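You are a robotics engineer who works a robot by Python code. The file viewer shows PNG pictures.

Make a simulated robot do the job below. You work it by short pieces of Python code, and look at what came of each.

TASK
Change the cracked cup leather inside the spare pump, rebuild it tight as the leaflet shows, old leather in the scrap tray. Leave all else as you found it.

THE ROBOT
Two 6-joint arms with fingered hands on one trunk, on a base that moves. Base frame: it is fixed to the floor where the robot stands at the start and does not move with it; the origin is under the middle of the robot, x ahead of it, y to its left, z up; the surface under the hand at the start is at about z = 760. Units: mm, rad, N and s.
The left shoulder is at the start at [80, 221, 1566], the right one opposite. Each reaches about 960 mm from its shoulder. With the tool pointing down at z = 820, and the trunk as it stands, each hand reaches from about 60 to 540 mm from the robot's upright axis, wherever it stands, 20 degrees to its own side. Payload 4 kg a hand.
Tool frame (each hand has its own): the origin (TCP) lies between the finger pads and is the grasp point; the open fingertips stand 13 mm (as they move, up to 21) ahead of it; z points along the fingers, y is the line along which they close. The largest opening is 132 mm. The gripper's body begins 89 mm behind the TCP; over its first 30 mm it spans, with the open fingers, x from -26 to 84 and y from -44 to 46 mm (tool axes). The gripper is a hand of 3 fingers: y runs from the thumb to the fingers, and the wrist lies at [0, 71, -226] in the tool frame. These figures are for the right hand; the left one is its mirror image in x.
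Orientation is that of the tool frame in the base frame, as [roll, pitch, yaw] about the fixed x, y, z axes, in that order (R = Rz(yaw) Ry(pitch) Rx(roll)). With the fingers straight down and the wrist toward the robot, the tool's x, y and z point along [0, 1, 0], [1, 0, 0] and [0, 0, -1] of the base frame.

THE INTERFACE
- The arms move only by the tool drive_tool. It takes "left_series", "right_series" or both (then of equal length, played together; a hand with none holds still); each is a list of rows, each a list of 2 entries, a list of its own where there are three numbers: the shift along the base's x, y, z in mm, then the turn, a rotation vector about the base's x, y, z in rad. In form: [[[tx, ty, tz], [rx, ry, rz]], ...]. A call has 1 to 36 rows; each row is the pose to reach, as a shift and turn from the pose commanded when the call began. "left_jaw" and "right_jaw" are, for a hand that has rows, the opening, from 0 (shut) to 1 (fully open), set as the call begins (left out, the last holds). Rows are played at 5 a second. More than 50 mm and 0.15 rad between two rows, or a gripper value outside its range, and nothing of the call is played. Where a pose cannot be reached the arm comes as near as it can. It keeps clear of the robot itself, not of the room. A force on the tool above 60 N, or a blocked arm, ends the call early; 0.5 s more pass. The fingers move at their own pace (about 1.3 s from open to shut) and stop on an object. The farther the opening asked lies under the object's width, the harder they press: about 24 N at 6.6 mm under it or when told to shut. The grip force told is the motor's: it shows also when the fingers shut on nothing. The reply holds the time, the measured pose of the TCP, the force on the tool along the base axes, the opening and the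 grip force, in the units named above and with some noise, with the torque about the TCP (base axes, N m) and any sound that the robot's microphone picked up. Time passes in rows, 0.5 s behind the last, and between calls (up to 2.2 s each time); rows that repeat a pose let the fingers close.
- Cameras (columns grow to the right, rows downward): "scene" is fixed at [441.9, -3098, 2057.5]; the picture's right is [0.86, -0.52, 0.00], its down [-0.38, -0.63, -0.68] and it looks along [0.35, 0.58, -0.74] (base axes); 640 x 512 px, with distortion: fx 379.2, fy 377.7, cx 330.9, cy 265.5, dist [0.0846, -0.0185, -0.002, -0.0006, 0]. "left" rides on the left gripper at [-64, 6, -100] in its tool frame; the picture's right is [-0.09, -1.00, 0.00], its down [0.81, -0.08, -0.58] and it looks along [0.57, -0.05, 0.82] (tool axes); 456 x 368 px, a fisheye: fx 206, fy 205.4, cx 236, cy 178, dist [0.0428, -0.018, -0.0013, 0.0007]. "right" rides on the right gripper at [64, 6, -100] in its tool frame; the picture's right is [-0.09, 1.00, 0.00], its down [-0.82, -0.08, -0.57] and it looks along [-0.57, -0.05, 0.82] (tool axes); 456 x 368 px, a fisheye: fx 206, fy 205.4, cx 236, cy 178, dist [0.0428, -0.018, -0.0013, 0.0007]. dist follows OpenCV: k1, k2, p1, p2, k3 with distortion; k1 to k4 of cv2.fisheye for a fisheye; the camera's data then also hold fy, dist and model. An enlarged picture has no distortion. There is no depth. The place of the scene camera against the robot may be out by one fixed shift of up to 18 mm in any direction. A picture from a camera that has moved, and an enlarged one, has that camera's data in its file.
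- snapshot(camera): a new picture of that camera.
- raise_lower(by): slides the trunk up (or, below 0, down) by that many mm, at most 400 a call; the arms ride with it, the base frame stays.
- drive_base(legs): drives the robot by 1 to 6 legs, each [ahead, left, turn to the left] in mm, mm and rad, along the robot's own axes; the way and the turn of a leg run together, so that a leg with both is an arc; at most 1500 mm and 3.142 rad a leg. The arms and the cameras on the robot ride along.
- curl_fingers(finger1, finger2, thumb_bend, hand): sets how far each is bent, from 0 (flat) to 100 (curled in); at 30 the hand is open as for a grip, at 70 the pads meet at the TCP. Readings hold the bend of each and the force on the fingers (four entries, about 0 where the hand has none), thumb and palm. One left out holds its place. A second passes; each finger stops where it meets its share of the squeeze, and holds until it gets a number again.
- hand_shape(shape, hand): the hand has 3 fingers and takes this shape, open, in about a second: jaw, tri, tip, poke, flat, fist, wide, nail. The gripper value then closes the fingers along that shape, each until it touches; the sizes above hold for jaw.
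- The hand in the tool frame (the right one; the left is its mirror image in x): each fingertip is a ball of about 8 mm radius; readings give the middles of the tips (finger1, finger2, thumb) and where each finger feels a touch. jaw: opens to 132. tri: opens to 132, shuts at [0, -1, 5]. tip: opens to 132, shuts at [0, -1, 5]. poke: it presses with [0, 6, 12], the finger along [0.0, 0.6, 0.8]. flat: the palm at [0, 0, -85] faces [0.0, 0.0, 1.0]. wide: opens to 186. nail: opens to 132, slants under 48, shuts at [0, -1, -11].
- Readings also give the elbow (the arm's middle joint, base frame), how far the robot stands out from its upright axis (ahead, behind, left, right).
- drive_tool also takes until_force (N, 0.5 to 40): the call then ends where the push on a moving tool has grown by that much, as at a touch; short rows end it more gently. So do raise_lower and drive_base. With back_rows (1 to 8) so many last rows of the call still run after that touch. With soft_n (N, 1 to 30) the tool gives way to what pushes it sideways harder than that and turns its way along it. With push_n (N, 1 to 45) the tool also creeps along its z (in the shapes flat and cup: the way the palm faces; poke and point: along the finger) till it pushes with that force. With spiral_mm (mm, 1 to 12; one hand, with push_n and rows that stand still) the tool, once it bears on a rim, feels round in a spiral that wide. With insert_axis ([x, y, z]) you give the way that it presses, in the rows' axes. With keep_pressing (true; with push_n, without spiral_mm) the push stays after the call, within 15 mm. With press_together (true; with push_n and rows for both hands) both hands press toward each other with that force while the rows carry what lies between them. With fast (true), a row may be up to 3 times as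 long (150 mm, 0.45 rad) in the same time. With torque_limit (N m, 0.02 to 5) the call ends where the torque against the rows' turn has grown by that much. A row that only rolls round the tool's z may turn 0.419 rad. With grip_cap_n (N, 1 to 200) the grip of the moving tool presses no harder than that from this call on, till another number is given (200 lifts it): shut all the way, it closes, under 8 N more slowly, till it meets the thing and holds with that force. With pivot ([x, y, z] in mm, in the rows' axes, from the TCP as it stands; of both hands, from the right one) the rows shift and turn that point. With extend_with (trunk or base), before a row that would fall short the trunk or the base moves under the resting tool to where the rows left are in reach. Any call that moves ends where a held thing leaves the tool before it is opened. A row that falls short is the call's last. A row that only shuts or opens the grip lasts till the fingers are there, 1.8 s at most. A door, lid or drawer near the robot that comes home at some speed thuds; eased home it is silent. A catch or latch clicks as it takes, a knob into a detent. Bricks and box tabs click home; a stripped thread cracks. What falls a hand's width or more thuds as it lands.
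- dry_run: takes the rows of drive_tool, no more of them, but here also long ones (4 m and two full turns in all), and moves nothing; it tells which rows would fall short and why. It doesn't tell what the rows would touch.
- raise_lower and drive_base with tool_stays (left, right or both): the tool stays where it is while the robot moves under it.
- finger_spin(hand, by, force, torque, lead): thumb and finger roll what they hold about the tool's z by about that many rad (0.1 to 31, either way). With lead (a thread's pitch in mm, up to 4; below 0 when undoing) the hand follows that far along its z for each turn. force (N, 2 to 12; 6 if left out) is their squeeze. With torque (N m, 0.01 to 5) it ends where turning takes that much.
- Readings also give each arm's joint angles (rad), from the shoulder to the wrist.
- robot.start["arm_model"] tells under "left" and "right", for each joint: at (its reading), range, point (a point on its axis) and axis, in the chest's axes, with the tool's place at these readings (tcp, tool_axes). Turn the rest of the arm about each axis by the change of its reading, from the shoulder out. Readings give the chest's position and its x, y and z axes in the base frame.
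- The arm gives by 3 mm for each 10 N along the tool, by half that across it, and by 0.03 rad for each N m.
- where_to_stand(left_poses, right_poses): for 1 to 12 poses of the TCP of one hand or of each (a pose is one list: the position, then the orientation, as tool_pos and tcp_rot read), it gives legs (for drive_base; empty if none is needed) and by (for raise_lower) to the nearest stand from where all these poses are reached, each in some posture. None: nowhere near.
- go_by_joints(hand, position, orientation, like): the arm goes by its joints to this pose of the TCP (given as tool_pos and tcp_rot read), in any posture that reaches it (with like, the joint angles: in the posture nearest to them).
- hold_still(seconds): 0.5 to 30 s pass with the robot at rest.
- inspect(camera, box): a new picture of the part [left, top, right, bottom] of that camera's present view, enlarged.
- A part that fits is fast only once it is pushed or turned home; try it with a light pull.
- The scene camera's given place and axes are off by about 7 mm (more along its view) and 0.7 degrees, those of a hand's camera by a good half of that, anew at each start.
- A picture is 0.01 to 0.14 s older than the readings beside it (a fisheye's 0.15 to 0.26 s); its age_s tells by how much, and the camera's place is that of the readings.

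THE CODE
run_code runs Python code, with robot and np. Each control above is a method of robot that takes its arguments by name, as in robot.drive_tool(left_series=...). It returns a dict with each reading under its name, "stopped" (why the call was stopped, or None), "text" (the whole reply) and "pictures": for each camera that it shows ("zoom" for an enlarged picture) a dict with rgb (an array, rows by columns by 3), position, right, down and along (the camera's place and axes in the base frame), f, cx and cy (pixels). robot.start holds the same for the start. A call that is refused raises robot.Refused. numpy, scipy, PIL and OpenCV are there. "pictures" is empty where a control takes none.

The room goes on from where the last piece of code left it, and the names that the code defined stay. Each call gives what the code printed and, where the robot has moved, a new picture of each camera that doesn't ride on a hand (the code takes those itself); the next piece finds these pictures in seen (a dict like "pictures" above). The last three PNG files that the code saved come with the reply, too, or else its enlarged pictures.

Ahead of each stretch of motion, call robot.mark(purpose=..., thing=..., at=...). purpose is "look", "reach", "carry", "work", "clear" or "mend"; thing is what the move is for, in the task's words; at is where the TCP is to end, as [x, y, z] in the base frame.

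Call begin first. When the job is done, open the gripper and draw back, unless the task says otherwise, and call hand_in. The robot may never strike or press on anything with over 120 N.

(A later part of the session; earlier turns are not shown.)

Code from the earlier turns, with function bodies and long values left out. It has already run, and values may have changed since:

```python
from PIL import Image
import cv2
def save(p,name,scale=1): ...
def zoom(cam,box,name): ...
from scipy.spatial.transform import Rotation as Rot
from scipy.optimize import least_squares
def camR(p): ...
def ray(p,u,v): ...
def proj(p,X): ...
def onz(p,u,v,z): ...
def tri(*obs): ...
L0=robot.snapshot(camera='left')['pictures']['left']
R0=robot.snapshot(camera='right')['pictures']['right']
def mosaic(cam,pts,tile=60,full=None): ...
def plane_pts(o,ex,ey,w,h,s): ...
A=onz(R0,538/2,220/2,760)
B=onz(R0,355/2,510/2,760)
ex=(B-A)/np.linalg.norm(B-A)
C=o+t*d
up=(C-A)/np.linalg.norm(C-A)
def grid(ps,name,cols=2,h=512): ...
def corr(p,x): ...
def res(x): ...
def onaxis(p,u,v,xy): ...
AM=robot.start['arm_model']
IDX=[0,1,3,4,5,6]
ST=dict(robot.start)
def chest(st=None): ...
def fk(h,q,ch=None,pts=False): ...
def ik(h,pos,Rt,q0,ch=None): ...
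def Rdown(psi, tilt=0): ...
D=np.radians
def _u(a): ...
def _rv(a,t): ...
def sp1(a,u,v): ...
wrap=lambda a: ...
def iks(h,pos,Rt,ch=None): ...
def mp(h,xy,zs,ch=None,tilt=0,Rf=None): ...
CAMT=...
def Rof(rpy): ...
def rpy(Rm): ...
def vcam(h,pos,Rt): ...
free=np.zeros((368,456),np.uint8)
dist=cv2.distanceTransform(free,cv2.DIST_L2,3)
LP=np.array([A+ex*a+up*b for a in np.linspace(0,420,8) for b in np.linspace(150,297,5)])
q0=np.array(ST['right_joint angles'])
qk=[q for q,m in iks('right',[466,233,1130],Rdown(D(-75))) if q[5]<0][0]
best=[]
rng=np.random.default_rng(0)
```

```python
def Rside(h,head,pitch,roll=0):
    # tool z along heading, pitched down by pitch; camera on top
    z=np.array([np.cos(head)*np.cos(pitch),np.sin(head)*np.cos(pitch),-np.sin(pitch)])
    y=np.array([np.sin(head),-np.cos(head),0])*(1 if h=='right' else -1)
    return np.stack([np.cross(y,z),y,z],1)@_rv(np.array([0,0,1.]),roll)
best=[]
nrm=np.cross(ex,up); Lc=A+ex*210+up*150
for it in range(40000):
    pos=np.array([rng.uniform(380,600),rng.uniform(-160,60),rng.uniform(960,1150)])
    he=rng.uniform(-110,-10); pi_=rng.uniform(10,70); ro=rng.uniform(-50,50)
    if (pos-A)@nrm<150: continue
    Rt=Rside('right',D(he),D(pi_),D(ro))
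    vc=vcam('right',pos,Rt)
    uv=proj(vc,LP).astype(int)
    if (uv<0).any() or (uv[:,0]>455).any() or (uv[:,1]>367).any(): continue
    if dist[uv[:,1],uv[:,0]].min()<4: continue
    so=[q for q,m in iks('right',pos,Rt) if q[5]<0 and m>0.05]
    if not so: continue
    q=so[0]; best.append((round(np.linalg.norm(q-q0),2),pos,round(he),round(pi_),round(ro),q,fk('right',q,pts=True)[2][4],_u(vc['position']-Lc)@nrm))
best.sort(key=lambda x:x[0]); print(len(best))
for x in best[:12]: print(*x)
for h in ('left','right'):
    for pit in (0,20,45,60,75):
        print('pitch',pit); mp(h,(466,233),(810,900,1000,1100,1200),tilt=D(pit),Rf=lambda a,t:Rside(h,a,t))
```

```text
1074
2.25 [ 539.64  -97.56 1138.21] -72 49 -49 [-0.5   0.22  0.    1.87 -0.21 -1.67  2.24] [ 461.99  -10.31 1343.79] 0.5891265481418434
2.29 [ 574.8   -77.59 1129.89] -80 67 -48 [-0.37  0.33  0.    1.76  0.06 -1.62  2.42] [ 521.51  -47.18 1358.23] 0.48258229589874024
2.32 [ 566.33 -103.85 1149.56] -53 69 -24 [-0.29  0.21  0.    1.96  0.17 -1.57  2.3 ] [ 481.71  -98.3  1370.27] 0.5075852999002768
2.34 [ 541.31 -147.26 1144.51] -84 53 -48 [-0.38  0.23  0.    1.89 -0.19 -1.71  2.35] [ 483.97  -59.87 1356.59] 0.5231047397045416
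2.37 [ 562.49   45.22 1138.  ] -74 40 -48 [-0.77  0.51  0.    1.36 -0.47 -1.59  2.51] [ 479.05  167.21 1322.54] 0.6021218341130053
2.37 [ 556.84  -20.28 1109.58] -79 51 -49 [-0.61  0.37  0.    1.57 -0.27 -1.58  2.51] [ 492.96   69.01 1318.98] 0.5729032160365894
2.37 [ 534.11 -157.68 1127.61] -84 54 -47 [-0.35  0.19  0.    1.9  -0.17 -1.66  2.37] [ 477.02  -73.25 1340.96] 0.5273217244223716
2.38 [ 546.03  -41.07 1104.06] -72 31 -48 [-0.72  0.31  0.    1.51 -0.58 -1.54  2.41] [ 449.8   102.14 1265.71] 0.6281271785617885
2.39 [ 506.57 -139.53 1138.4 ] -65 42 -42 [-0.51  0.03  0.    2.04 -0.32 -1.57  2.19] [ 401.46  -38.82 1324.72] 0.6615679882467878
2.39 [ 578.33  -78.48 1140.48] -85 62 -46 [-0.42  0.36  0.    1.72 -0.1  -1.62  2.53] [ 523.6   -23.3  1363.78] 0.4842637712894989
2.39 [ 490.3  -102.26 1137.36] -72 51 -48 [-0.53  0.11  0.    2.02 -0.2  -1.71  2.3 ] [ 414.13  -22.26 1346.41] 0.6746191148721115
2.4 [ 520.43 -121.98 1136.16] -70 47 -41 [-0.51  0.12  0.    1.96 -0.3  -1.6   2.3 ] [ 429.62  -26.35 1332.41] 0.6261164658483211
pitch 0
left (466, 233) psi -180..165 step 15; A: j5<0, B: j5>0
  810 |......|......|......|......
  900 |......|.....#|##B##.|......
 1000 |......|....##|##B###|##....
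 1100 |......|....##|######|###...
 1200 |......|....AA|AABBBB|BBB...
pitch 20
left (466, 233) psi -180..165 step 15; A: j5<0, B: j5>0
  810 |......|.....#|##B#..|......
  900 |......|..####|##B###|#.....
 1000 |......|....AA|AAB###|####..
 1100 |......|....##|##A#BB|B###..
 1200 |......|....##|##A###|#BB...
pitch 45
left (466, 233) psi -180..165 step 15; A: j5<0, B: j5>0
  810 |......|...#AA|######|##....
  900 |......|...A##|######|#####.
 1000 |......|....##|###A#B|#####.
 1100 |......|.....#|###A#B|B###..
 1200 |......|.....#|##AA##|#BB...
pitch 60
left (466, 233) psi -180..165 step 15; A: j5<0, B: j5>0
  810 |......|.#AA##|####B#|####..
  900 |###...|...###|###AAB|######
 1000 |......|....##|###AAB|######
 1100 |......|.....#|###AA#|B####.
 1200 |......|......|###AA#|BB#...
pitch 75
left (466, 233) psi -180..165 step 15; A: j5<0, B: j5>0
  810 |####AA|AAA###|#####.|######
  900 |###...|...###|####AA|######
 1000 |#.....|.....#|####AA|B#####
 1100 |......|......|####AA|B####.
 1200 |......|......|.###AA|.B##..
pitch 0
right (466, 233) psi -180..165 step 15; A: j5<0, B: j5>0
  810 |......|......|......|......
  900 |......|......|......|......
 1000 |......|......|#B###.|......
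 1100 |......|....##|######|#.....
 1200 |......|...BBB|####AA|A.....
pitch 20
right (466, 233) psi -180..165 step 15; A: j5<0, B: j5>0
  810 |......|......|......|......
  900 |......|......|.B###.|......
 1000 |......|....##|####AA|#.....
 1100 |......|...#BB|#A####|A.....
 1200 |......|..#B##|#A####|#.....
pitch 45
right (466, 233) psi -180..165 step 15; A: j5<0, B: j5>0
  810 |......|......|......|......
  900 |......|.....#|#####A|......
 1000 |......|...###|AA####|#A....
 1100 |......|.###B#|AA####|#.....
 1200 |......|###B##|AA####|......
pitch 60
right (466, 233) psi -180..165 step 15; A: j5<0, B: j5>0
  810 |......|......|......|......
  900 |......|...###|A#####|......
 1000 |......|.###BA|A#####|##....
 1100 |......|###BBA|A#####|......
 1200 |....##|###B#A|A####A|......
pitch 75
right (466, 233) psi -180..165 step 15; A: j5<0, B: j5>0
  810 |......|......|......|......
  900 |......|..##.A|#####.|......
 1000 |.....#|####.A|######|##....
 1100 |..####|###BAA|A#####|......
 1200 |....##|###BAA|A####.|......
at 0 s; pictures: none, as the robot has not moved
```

```python
from scipy.interpolate import CubicSpline, PchipInterpolator
LOG=[]
def upd(r,show=None):
    for k,v in r.items():
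        if k not in ('pictures','text'): ST[k]=v
    LOG.append(r['text']); return r
def pose(h): return np.array(ST[h+'_tool_pos'],float),Rof(ST[h+'_tcp_rot'])
CMD={h:pose(h) for h in ('left','right')}
def brief(h,r=None):
    p,Rt=pose(h)
    print(h,'t',ST['t'],'pos',p,'rpy',np.degrees(ST[h+'_tcp_rot']).round(1),'F',ST[h+'_contact_force'],'T',ST[h+'_torque'],'w',ST[h+'_grip_width'],'gf',ST[h+'_gripper_force'],'ff',ST[h+'_finger forces'],'| stopped:',ST.get('stopped'))
    if r is not None:
        extra=[l for l in r['text'].split('\n') if not l.startswith(('left_','right_','t:','trunk travel','robot x','stands out','chest '))]
        if extra: print('  ',extra)
def near_ik(h,pos,Rt,qp,ch=None):
    so=iks(h,pos,Rt,ch)
    if not so: return None,-9
    return min(so,key=lambda s:np.linalg.norm(s[0]-qp))
def dense_cart(p0,R0_,wps,rad=30):
    P_=[np.array(p0,float)]+[np.array(w[0],float) for w in wps]; Rs=[R0_]+[w[1] for w in wps]
    L=[max(np.linalg.norm(P_[i+1]-P_[i]),320*Rot.from_matrix(Rs[i+1]@Rs[i].T).magnitude(),1e-3) for i in range(len(wps))]
    s=np.r_[0,np.cumsum(L)]
    Q=[Rot.from_matrix(r).as_quat() for r in Rs]
    for i in range(1,len(Q)):
        if Q[i]@Q[i-1]<0: Q[i]=-Q[i]
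    X=np.c_[np.array(P_),np.array(Q)]
    t=np.linspace(0,s[-1],400); Y=np.stack([np.interp(t,s,X[:,k]) for k in range(7)],1)
    for i in range(1,len(wps)):
        r=min(wps[i-1][2] if len(wps[i-1])>2 else rad,L[i-1]/2,L[i]/2)
        if r<=0: continue
        a=X[i]+(X[i-1]-X[i])*r/L[i-1]; b=X[i]+(X[i+1]-X[i])*r/L[i]; m=abs(t-s[i])<r; u=((t[m]-s[i]+r)/(2*r))[:,None]
        Y[m]=(1-u)**2*a+2*u*(1-u)*X[i]+u*u*b
    return Y[:,:3],Rot.from_quat(Y[:,3:])
def dense_joint(h,p0,R0_,wps):
    q=near_ik(h,p0,R0_,np.array(ST[h+'_joint angles']))[0]; Q=[q]
    for w in wps:
        q,mg=near_ik(h,w[0],w[1],q if len(w)<3 else np.array(w[2])); Q.append(q)
    Q=np.array(Q); s=np.r_[0,np.cumsum(np.linalg.norm(np.diff(Q,axis=0),axis=1)+1e-4)]
    f_=PchipInterpolator(s,Q); F=[fk(h,q) for q in f_(np.linspace(0,s[-1],300))]
    Pp=np.array([x[0] for x in F]); u=np.linspace(0,1,300)[:,None]
    Pp=Pp+(1-u)*(p0-Pp[0])+u*(np.array(wps[-1][0])-Pp[-1])
    return Pp,Rot.from_matrix(np.array([x[1] for x in F]))
def arclen(Pp,Rr,step,astep):
    return np.r_[0,np.cumsum(np.maximum(np.linalg.norm(np.diff(Pp,axis=0),axis=1)/step,(Rr[1:]*Rr[:-1].inv()).magnitude()/astep)+1e-9)]
def sample(Pp,Rr,s,n,ease):
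    from scipy.spatial.transform import Slerp
    w=np.ones(n)
    if ease and n>=4: w[0]=.55; w[-1]=.4; w[-2]=.8
    t=np.minimum(np.cumsum(w)/w.sum()*s[-1],s[-1])
    return np.stack([np.interp(t,s,Pp[:,k]) for k in range(3)],1),Slerp(s,Rr)(t)
def handpts(h,pos,Rt,w=132):
    sx_=1 if h=='right' else -1; g=w/2+8
    T=[(12,g,5,9),(-12,g,5,9),(0,-g,4,9),(14,g*.6+28,-35,13),(-14,g*.6+28,-35,13),(0,-g*.6-28,-35,13),(14,38,-80,14),(-14,38,-80,14),(0,-38,-80,14),(0,0,-120,48),(64,6,-104,22),(0,30,-175,45),(0,71,-226,55)]
    T=np.array(T,float); T[:,0]*=sx_
    return pos+T[:,:3]@Rt.T,T[:,3]
OBS={'pump':([466,233,760],[466,233,950],48),'rod':([466,233,950],[466,233,1055],24),'rodA':([455.6,174.3,760],[455.6,174.3,1000],20),'rodB':([476,292.5,760],[476,292.5,1000],20),'spout':([466,233,955],[375,249,950],22)}
def segd(X,a,b):
    a=np.array(a,float); b=np.array(b,float); t=np.clip((X-a)@(b-a)/((b-a)@(b-a)),0,1); return np.linalg.norm(X-a-t[:,None]*(b-a),axis=1)
def clearance(h,pos,Rt,q,w=132):
    X,r=handpts(h,pos,Rt,w); J=fk(h,q,pts=True)[2]
    X=np.r_[X,[J[2]+(J[4]-J[2])*u for u in np.linspace(0,1,6)]]; r=np.r_[r,[55]*6]
    out={k:(segd(X,a,b)-r-rr).min() for k,(a,b,rr) in OBS.items()}
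    out['table']=(X[:,2]-r-760).min()
    Y=X-A; u=np.clip(Y@ex,0,420); v=np.clip(Y@up,0,300); out['leaflet']=(np.linalg.norm(Y-u[:,None]*ex-v[:,None]*up,axis=1)-r).min()
    return out
def plan(left=None,right=None,step=45,astep=0.135,joint=(),ease=True,hold=0,w=132,verbose=True,base='cmd'):
    dn={}
    for h,wps in (('left',left),('right',right)):
        if wps is None: continue
        p0,R0_=CMD[h] if base=='cmd' else pose(h)
        Pp,Rr=dense_joint(h,p0,R0_,wps) if h in joint else dense_cart(p0,R0_,wps)
        dn[h]=(Pp,Rr,arclen(Pp,Rr,step,astep),p0,R0_)
    m=max(v[2][-1] for v in dn.values()); n=int(np.ceil(m-1e-6)); n=max(n,1)
    if ease and n>=3: n=int(np.ceil(m+1.25))
    out={}
    for h,(Pp,Rr,s,p0,R0_) in dn.items():
        Ps,Rs=sample(Pp,Rr,s,n,ease); Rs=Rs.as_matrix()
        Ps=list(Ps)+[Ps[-1]]*hold; Rs=list(Rs)+[Rs[-1]]*hold
        q=np.array(ST[h+'_joint angles']); mgs=[]; dq=0; cl={}
        for p_,r_ in zip(Ps,Rs):
            q2,mg=near_ik(h,p_,r_,q); mgs.append(mg)
            if q2 is None: continue
            dq=max(dq,abs(q2-q).max()); q=q2
            for k,v in clearance(h,p_,r_,q,w).items(): cl[k]=min(cl.get(k,1e9),round(float(v)))
        if verbose: print(h,'rows',len(Ps),'min margin %.2f@%d'%(min(mgs),np.argmin(mgs)),'max dq %.2f'%dq,'q',q,{k:v for k,v in cl.items() if v<60})
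        out[h]=dict(P=Ps,R=Rs,p0=p0,R0=R0_,mg=min(mgs),cl=cl,dq=dq)
    return out
def rows_of(d,i0=0,i1=None):
    p0,R0_=(d['p0'],d['R0']) if i0==0 else (d['P'][i0-1],d['R'][i0-1])
    return [[[float(x) for x in p-p0],[float(x) for x in Rot.from_matrix(r@R0_.T).as_rotvec()]] for p,r in zip(d['P'][i0:i1],d['R'][i0:i1])]
def dry(pl):
    t=robot.dry_run(**{h+'_series':rows_of(d)[:36] for h,d in pl.items()})['text']; print([l for l in t.split('\n') if 'fingertips' not in l])
def run(pl,quiet=False,**kw):
    n=len(next(iter(pl.values()))['P'])
    for i0 in range(0,n,36):
        r=upd(robot.drive_tool(**{h+'_series':rows_of(d,i0,i0+36) for h,d in pl.items()},**kw))
        if r['stopped']: break
    for h,d in pl.items():
        CMD[h]=pose(h) if (r['stopped'] or 'push_n' in kw or 'soft_n' in kw) else (d['P'][-1],d['R'][-1])
        if not quiet: brief(h,r)
    return r
def snap(c): return robot.snapshot(camera=c)['pictures'][c]
Rl=Rside('right',D(-62),D(45),D(-38)); pl_=np.array([490,-80,1130.])
uv=proj(vcam('right',pl_,Rl),np.array([A,B,A+up*297,B+up*297])); print(uv)
pl=plan(left=[([530,370,1110],Rdown(D(75),D(20))),([466,233,1150],Rdown(D(135)))],right=[(pl_,Rl)],joint=('left','right'))
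print(np.array(pl['left']['P'])); dry(pl)
```

```text
[[128.14 166.68]
 [285.68 164.75]
 [118.79  30.04]
 [349.62  79.7 ]]
left rows 20 min margin -0.21@9 max dq 0.16 q [ 0.18  0.03  0.    2.21  0.57 -1.76  2.43] {'rod': 34, 'rodB': 57}
right rows 20 min margin 0.02@0 max dq 0.10 q [-0.65  0.05  0.    2.01 -0.35 -1.55  2.34] {'leaflet': 53}
[[ 574.88  398.79  961.72]
 [ 584.68  397.51  978.94]
 [ 591.55  396.21  996.9 ]
 [ 595.12  394.78 1015.12]
 [ 595.17  393.08 1033.1 ]
 [ 591.63  390.94 1050.3 ]
 [ 584.54  388.2  1066.28]
 [ 574.06  384.67 1080.63]
 [ 560.46  380.23 1093.08]
 [ 544.07  374.77 1103.48]
 [ 525.46  368.2  1111.83]
 [ 509.52  358.86 1118.74]
 [ 497.49  346.53 1124.47]
 [ 488.43  331.75 1129.24]
 [ 481.58  315.01 1133.35]
 [ 476.35  296.76 1137.13]
 [ 472.3   277.42 1140.85]
 [ 469.1   257.39 1144.78]
 [ 466.96  241.14 1148.19]
 [ 466.    233.   1150.  ]]
['left hand would fall short: row 1, 2, 3, 4, 5, 6, 7, 8, 9, 10, 11, 12, 13, 14, 15, 16, 17, 18, 19, 20 (row 1: joint 5 at its end (1 is at the shoulder); short by 9.0 mm and 0.052 rad; another posture of the arm reaches the last pose; with extend_with the robot looks for a place from which the rows are in reach)']
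at 0 s; pictures: scene
```

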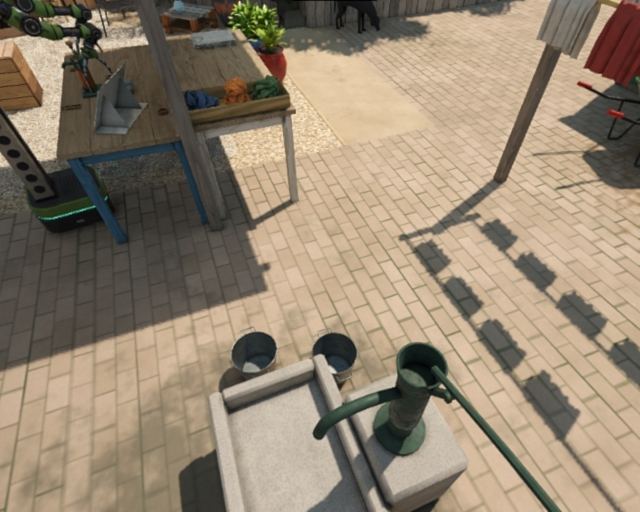

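```python
qa=np.array(ST['left_joint angles']); qb=near_ik('left',[466,233,1150],Rdown(D(135)),np.array([0.18,0.03,0,2.21,0.57,-1.76,2.43]))[0]
pl=plan(left=[([466,233,1150],Rdown(D(135)),qb)],right=[(pl_,Rl)],joint=('left','right'))
print(np.array(pl['left']['P'])[::2]); dry(pl)
qm=qa+(qb-qa)*0.55; qm[0]+=0.12; qm[5]+=0.08; qm[1]+=0.08
pl2=plan(left=[(*fk('left',qm),qm),([466,233,1150],Rdown(D(135)),qb)],right=[(pl_,Rl)],joint=('left','right'))
print(np.array(pl2['left']['P'])[::2]); dry(pl2)
```

```text
left rows 21 min margin 0.01@0 max dq 0.15 q [ 0.18  0.03  0.    2.21  0.57 -1.76  2.43] {'rod': 56, 'rodB': 59}
right rows 21 min margin 0.02@0 max dq 0.10 q [-0.65  0.05  0.    2.01 -0.35 -1.55  2.34] {'leaflet': 53}
[[ 574.71  401.23  953.82]
 [ 593.23  406.36  962.19]
 [ 603.94  408.72  976.07]
 [ 606.36  407.04  993.66]
 [ 600.71  400.11 1013.32]
 [ 587.83  386.85 1033.9 ]
 [ 568.92  366.46 1054.98]
 [ 545.25  338.48 1077.04]
 [ 517.72  303.02 1101.4 ]
 [ 486.6   260.87 1129.97]
 [ 466.    233.   1150.  ]]
['every row is in reach']
left rows 22 min margin 0.02@0 max dq 0.17 q [ 0.18  0.03  0.    2.21  0.57 -1.76  2.43] {}
right rows 22 min margin 0.02@0 max dq 0.09 q [-0.65  0.05  0.    2.01 -0.35 -1.55  2.34] {'leaflet': 53}
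[[ 577.31  406.64  956.74]
 [ 605.12  430.75  974.98]
 [ 624.73  450.63  997.48]
 [ 635.24  464.69 1022.19]
 [ 636.29  471.48 1046.98]
 [ 628.12  469.88 1070.02]
 [ 611.39  459.13 1090.23]
 [ 588.03  433.12 1106.9 ]
 [ 558.64  382.74 1120.05]
 [ 519.32  312.36 1132.82]
 [ 476.38  246.86 1146.49]]
['every row is in reach']
at 0 s; pictures: scene
```

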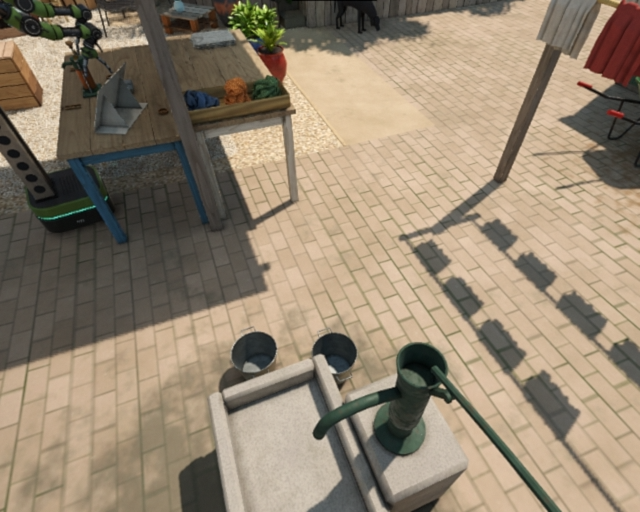

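```python
robot.mark(purpose='reach',thing='pump knob (right hand turns to read the leaflet)',at=[466,233,1150])
r=run(pl)
print(ST['left_joint angles'],ST['right_joint angles'],ST['chest position'])
L1=snap('left'); R1=snap('right'); grid([np.array(Image.fromarray(p['rgb']).resize((912,736),Image.LANCZOS)) for p in (L1,R1)],'v.png')
im=mosaic('right',plane_pts(C-ex*15+up*15,ex,-up,455,330,0.28),tile=60)
Image.fromarray(im).save('leaf.png')
```

```text
left t 5.7 pos [ 463.4  232.1 1152.3] rpy [ 179.7    0.1 -135.1] F [0.0, 0.3, 0.5] T [-0.01, 0.03, -0.01] w 131.8 gf 0.1 ff [0.0, 0.0, 0.1, 0.0, 0.1, 0.1] | stopped: None
   ["left joints allow a turn about the tool's z of: [0.349, -0.524]", "right joints allow a turn about the tool's z of: [0.524, -0.698]"]
right t 5.7 pos [ 488.8  -81.6 1132. ] rpy [148.1 -33.8 -13.9] F [0.0, -0.6, -0.3] T [-0.02, -0.03, 0.01] w 132.1 gf 0.1 ff [0.0, 0.0, 0.1, 0.0, 0.1, 0.1] | stopped: None
   ["left joints allow a turn about the tool's z of: [0.349, -0.524]", "right joints allow a turn about the tool's z of: [0.524, -0.698]"]
[0.178, 0.03, 0.0, 2.229, 0.565, -1.777, 2.433] [-0.651, 0.047, 0.0, 2.021, -0.347, -1.562, 2.337] [2.9, 0.8, 1566.6]
at 6 s; pictures: scene, v.png, leaf.png
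```

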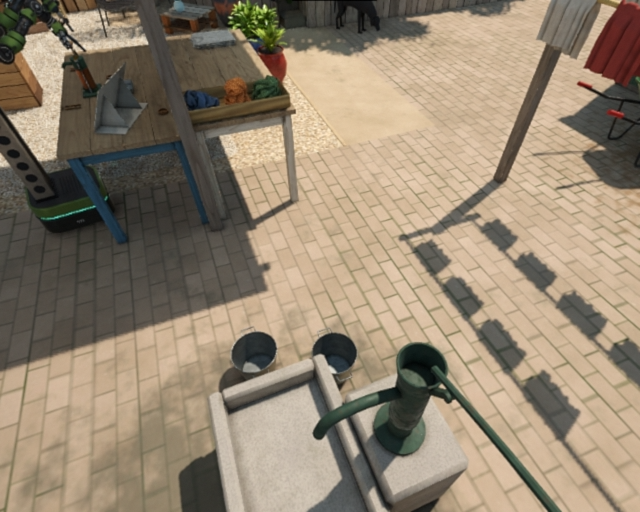

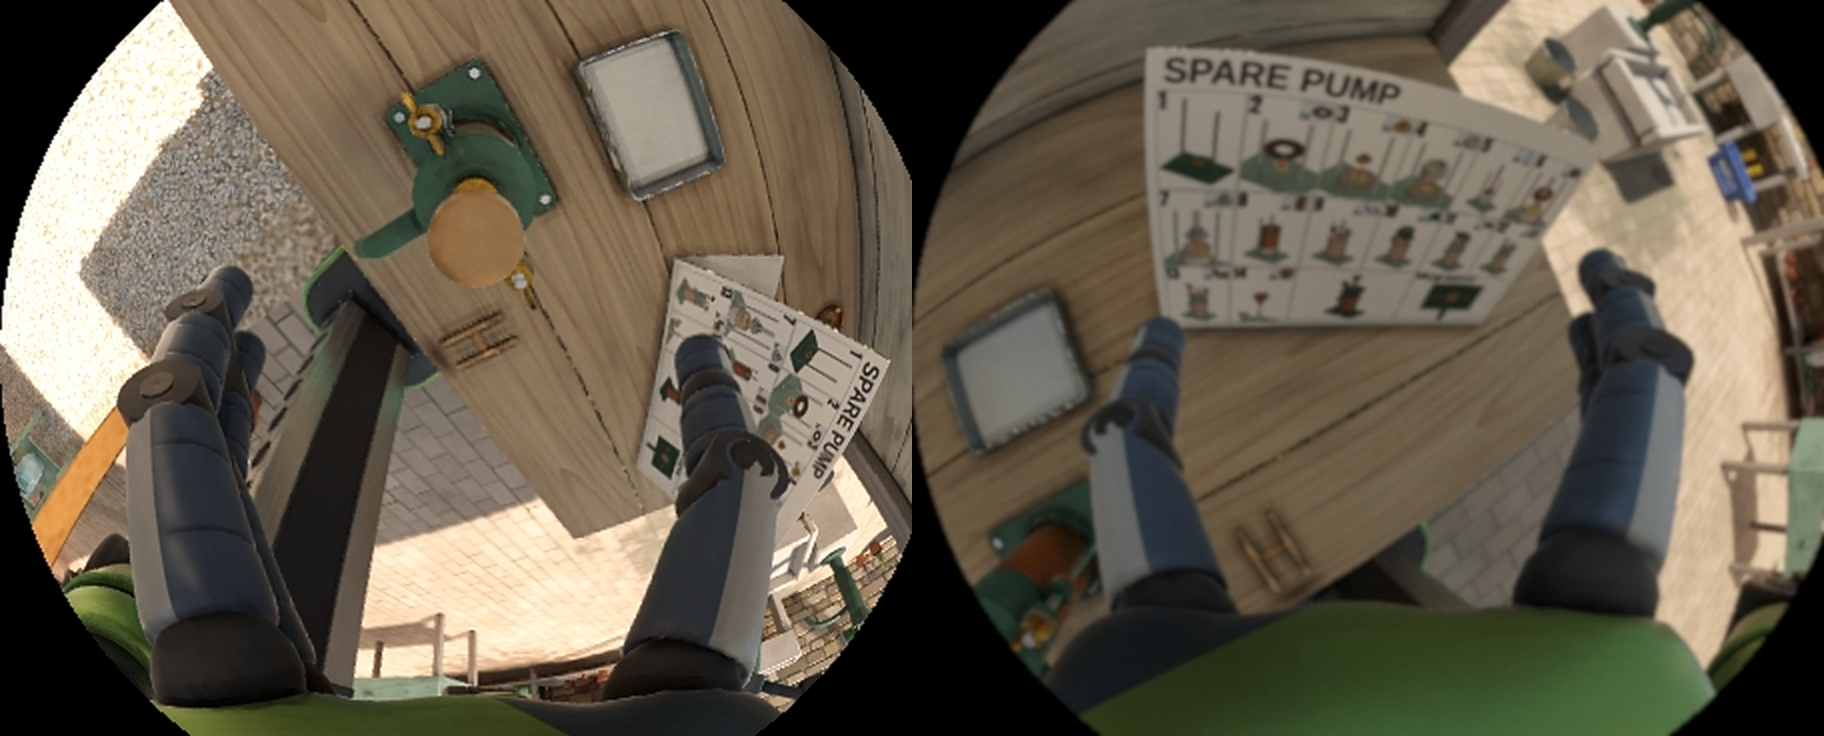

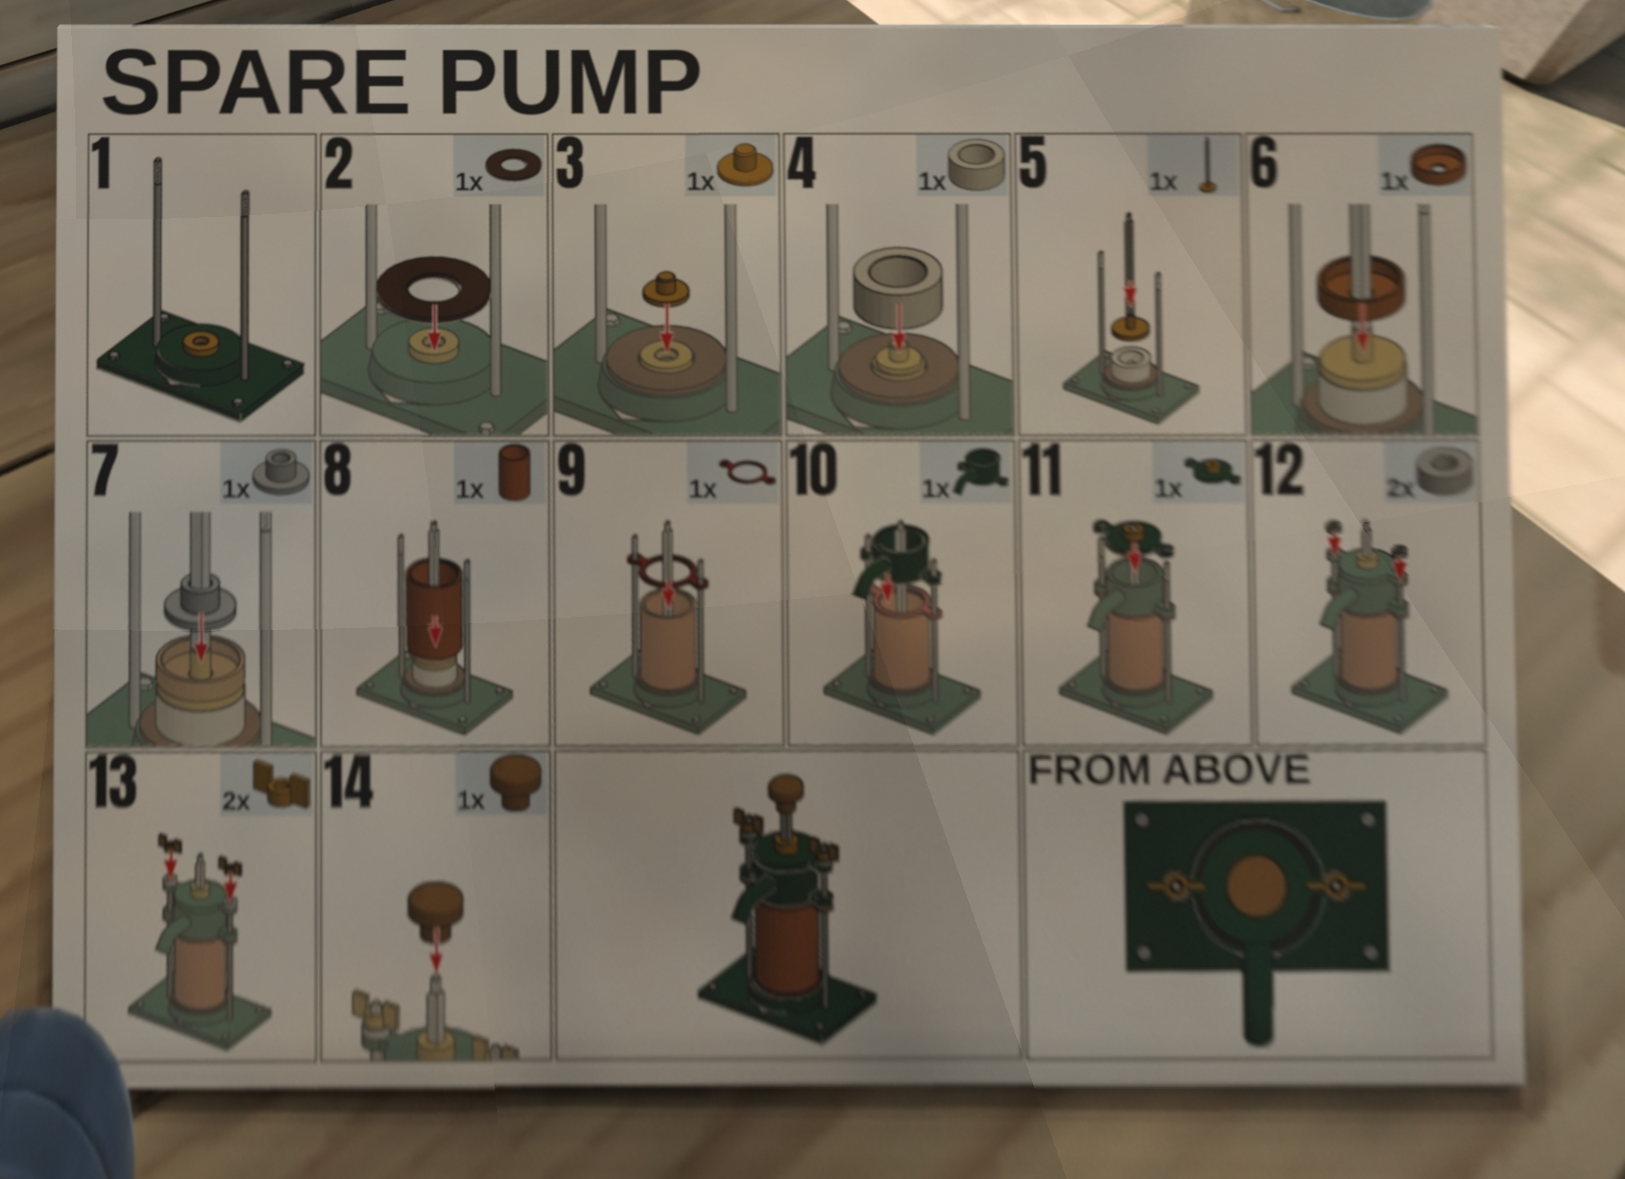

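```python
def panel(x0,y0,x1,y1,s=0.1):
    o=C-ex*15+up*15+ex*x0*.28-up*y0*.28
    return mosaic('right',plane_pts(o,ex,-up,(x1-x0)*.28,(y1-y0)*.28,s),tile=30)
grid([panel(1015,133,1245,437),panel(1245,133,1477,437),panel(86,440,318,746)],'p1.png',cols=3)
grid([panel(86,750,318,1060),panel(318,750,550,1060),panel(670,750,900,1060)],'p2.png',cols=3)
l1=zoom('left',[170,20,290,160],'x.png'); l2=zoom('left',[190,38,236,84],'x.png'); l3=zoom('left',[236,116,282,162],'x.png'); l4=zoom('left',[205,80,271,146],'x.png')
import os; os.remove('x.png')
grid([l1,l2,l3,l4],'p3.png')
```

```text
at 6 s; pictures: p1.png, p2.png, p3.png
```

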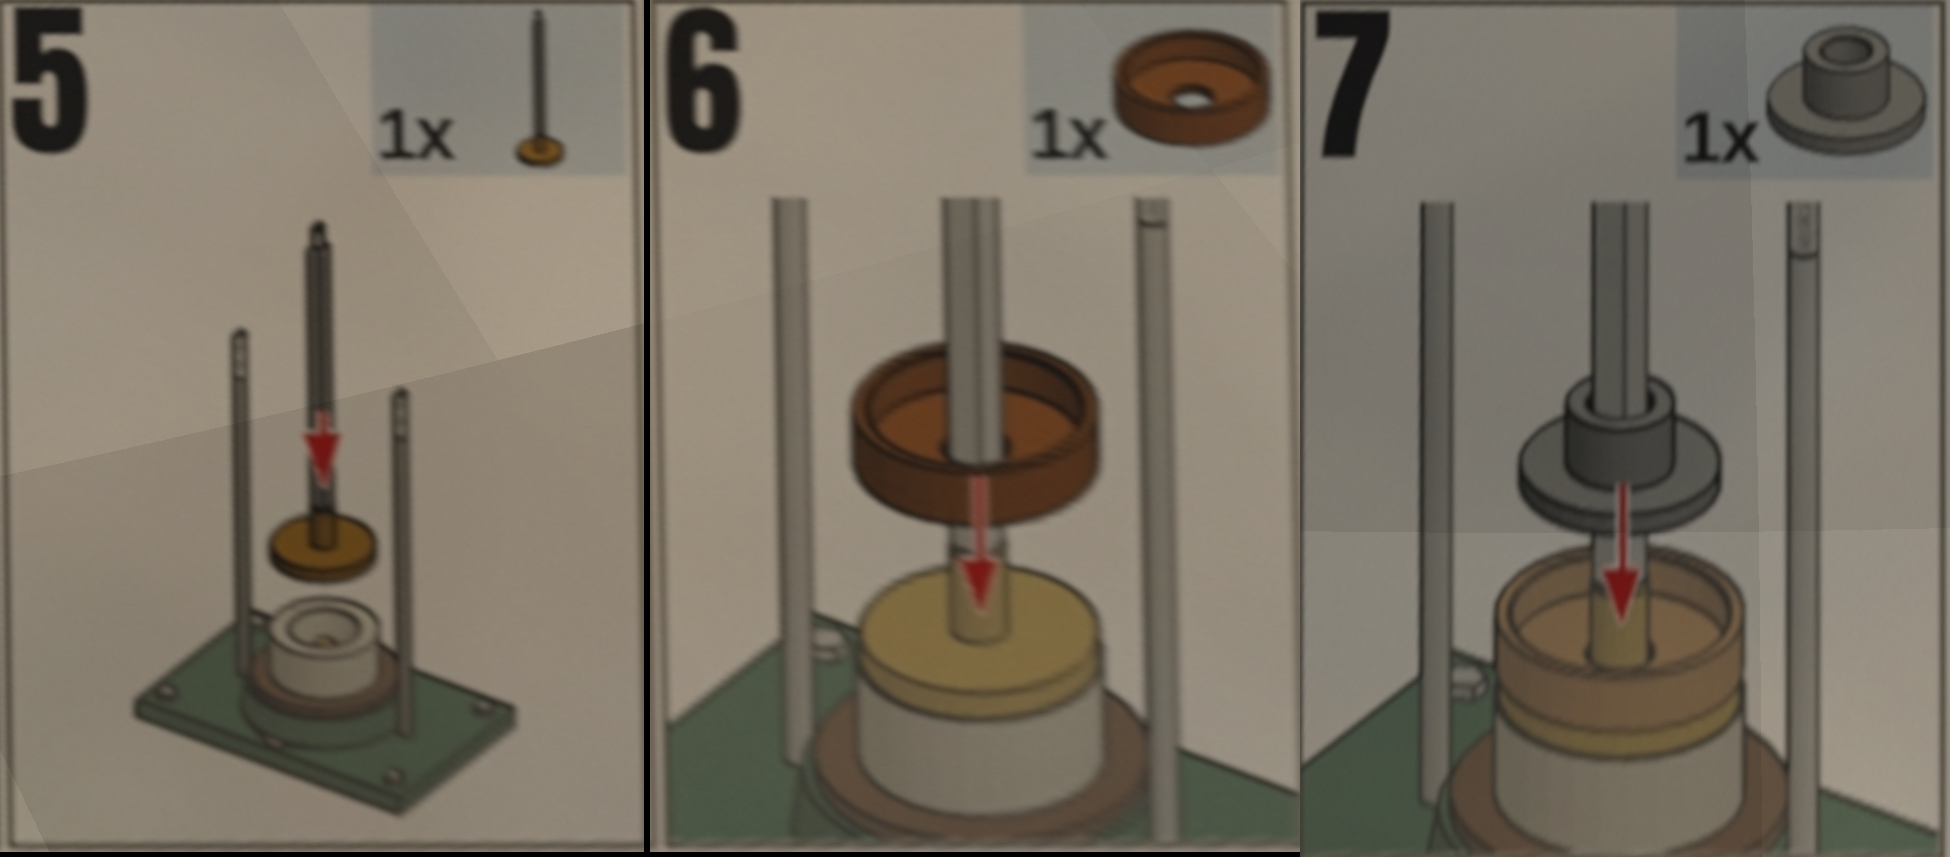

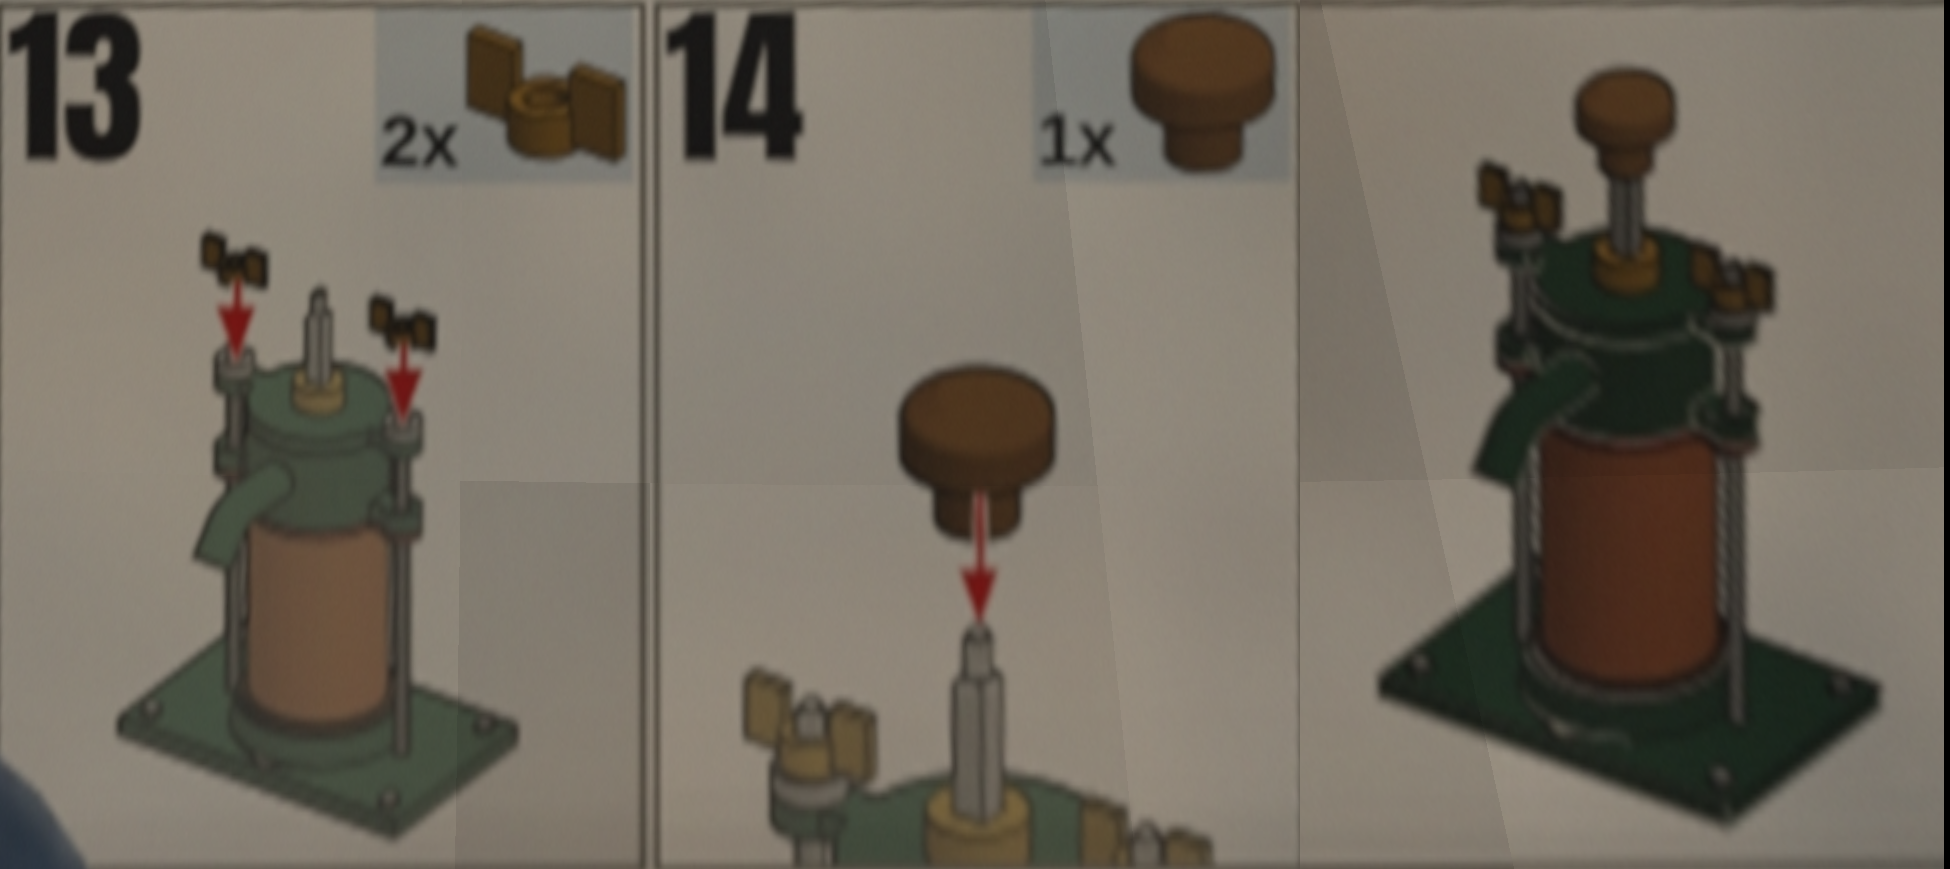

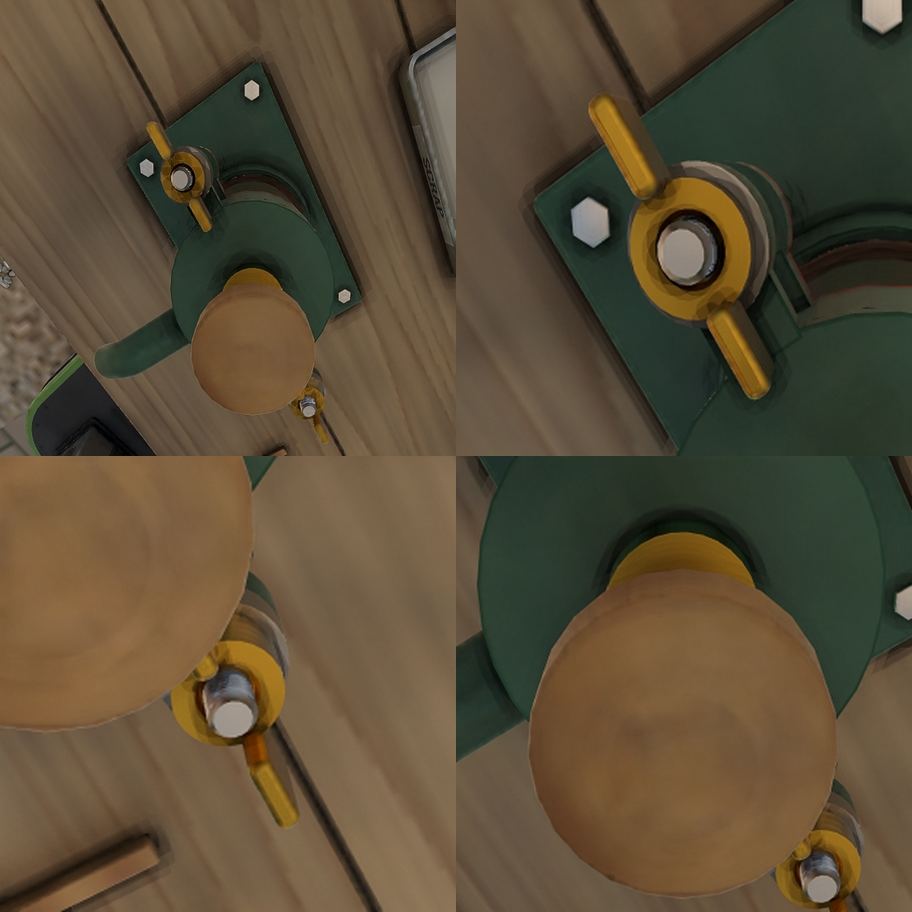

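```python
from PIL import ImageDraw
CAL={'left':np.zeros(6),'right':np.zeros(6)}
def fix(p,cam=None,x=None):
    """apply mount correction (in the source camera's frame)"""
    cam=cam or p['cam']; x=CAL[cam] if x is None else x
    Rs=p.get('srcR',camR(p)); dR=Rs.T@Rot.from_rotvec(x[:3]).as_matrix()@Rs
    q=dict(p)
    for k in ('right','down','along'): q[k]=dR@p[k]
    q['position']=p['position']+Rs.T@x[3:6]; return q
def look(cam,X,half=30,n=600,upv=(0,0,1),tile=70,full=None):
    """virtual pinhole close-up aimed at X (uncorrected camera data kept; use fix())"""
    live=full is None
    if live: full=snap(cam)
    X=np.array(X,float); x=CAL[cam]; Rs=camR(full); dR=Rs.T@Rot.from_rotvec(x[:3]).as_matrix()@Rs
    d=dR.T@(X-full['position']-Rs.T@x[3:6]); dist_=np.linalg.norm(d); al=d/dist_
    upv=np.array(upv,float)
    if abs(al@_u(upv))>0.97: upv=np.array([1.,0,0])
    rt=_u(np.cross(al,upv)); dn=np.cross(al,rt); f_=n/2/half*dist_
    g=(np.arange(n)-(n-1)/2)/f_
    pts=full['position']+300*(al+g[None,:,None]*rt+g[:,None,None]*dn)
    uv=proj(full,pts); H,W=full['rgb'].shape[:2]
    out=cv2.remap(full['rgb'],uv[...,0].astype('f4'),uv[...,1].astype('f4'),cv2.INTER_CUBIC)
    if live:
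        lo=np.maximum(uv.reshape(-1,2).min(0),0); hi=np.minimum(uv.reshape(-1,2).max(0),[W,H]); k=np.maximum(1,np.ceil((hi-lo)/tile)).astype(int); sz=(hi-lo)/k
        done=np.zeros((n,n),bool); ref=cv2.GaussianBlur(out,(0,0),3).astype(float)
        for i in range(k[0]):
            for j in range(k[1]):
                a=lo+sz*[i,j]; b=a+sz; m=(uv[...,0]>=a[0])&(uv[...,0]<=b[0])&(uv[...,1]>=a[1])&(uv[...,1]<=b[1])
                if m.sum()<10: continue
                try: z=robot.inspect(camera=cam,box=[int(max(0,a[0]-3)),int(max(0,a[1]-3)),int(min(W,b[0]+4)),int(min(H,b[1]+4))])['pictures']['zoom']
                except Exception as e_: continue
                loc=(pts-full['position'])@Rs.T; z0=dict(z,position=np.zeros(3),right=np.eye(3)[0],down=np.eye(3)[1],along=np.eye(3)[2])
                q=proj(z0,loc); h_,w_=z['rgb'].shape[:2]
                mm=m&(q[...,0]>=0)&(q[...,0]<w_-1)&(q[...,1]>=0)&(q[...,1]<h_-1)
                if mm.sum()<10: continue
                im=cv2.remap(z['rgb'],q[...,0].astype('f4'),q[...,1].astype('f4'),cv2.INTER_CUBIC)
                gain=ref[mm].mean()/max(im[mm].mean(),1)
                out[mm]=np.clip(im[mm]*gain,0,255)
    return dict(rgb=out,position=np.array(full['position']),right=rt,down=dn,along=al,f=f_,cx=(n-1)/2,cy=(n-1)/2,cam=cam,srcR=Rs)
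def ticks(v,gam=0.8,pts=None,lines=None):
    im=Image.fromarray((255*(v['rgb']/255.)**gam).astype('u1')); d=ImageDraw.Draw(im); n=im.width
    for t in range(0,n,50):
        d.line([(t,0),(t,8 if t%100 else 14)],fill=(255,255,0)); d.line([(0,t),(8 if t%100 else 14,t)],fill=(255,255,0))
    vf=fix(v) if 'cam' in v else v
    for X in (pts if pts is not None else []):
        u,w=proj(vf,np.array(X,float)); d.line([(u-5,w),(u+5,w)],fill=(0,255,255)); d.line([(u,w-5),(u,w+5)],fill=(0,255,255))
    for Ln in (lines or []):
        for u,w in proj(vf,np.array(Ln,float)): d.ellipse([u-.7,w-.7,u+.7,w+.7],fill=(0,255,255))
    return np.array(im)
def circ(c,r,n=48,Rm=np.eye(3)):
    t=np.linspace(0,2*np.pi,n,endpoint=False); return np.array(c,float)+np.c_[r*np.cos(t),r*np.sin(t),0*t]@Rm.T
LM={'B1':[526.75,308.5,775],'B2':[433.7,324.2,775],'B3':[405.5,159.6,775],'B4':[497.3,141.5,775],'LBL':A,'LTL':C,'Hr':[316,37.5,765],'TB':[476,292.5,1012],'TA':[455.6,174.3,1012]}
V1={k:look('left',LM[k],half=25,n=400) for k in ('B1','B2','B4','LBL','LTL','TB','TA')}
V1['Hr']=look('left',LM['Hr'],half=55,n=400)
grid([ticks(v) for v in V1.values()],'c1.png',cols=4)
V2={k:look('right',LM[k],half=25,n=400) for k in ('B4','B3','LBL','LTL','TA')}
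V2['Hr']=look('right',LM['Hr'],half=55,n=400)
grid([ticks(v) for v in V2.values()],'c2.png',cols=3)
V0={k:look('left',LM[k],half=25,n=400,full=L0) for k in ('B1','B2')}
V0r={k:look('right',LM[k],half=25 if k!='Hr' else 55,n=400,full=R0) for k in ('B3','LBL','LTL','Hr')}
grid([ticks(v) for v in list(V0.values())+list(V0r.values())],'c3.png',cols=3)
```

```text
at 6 s; pictures: c1.png, c2.png, c3.png
```

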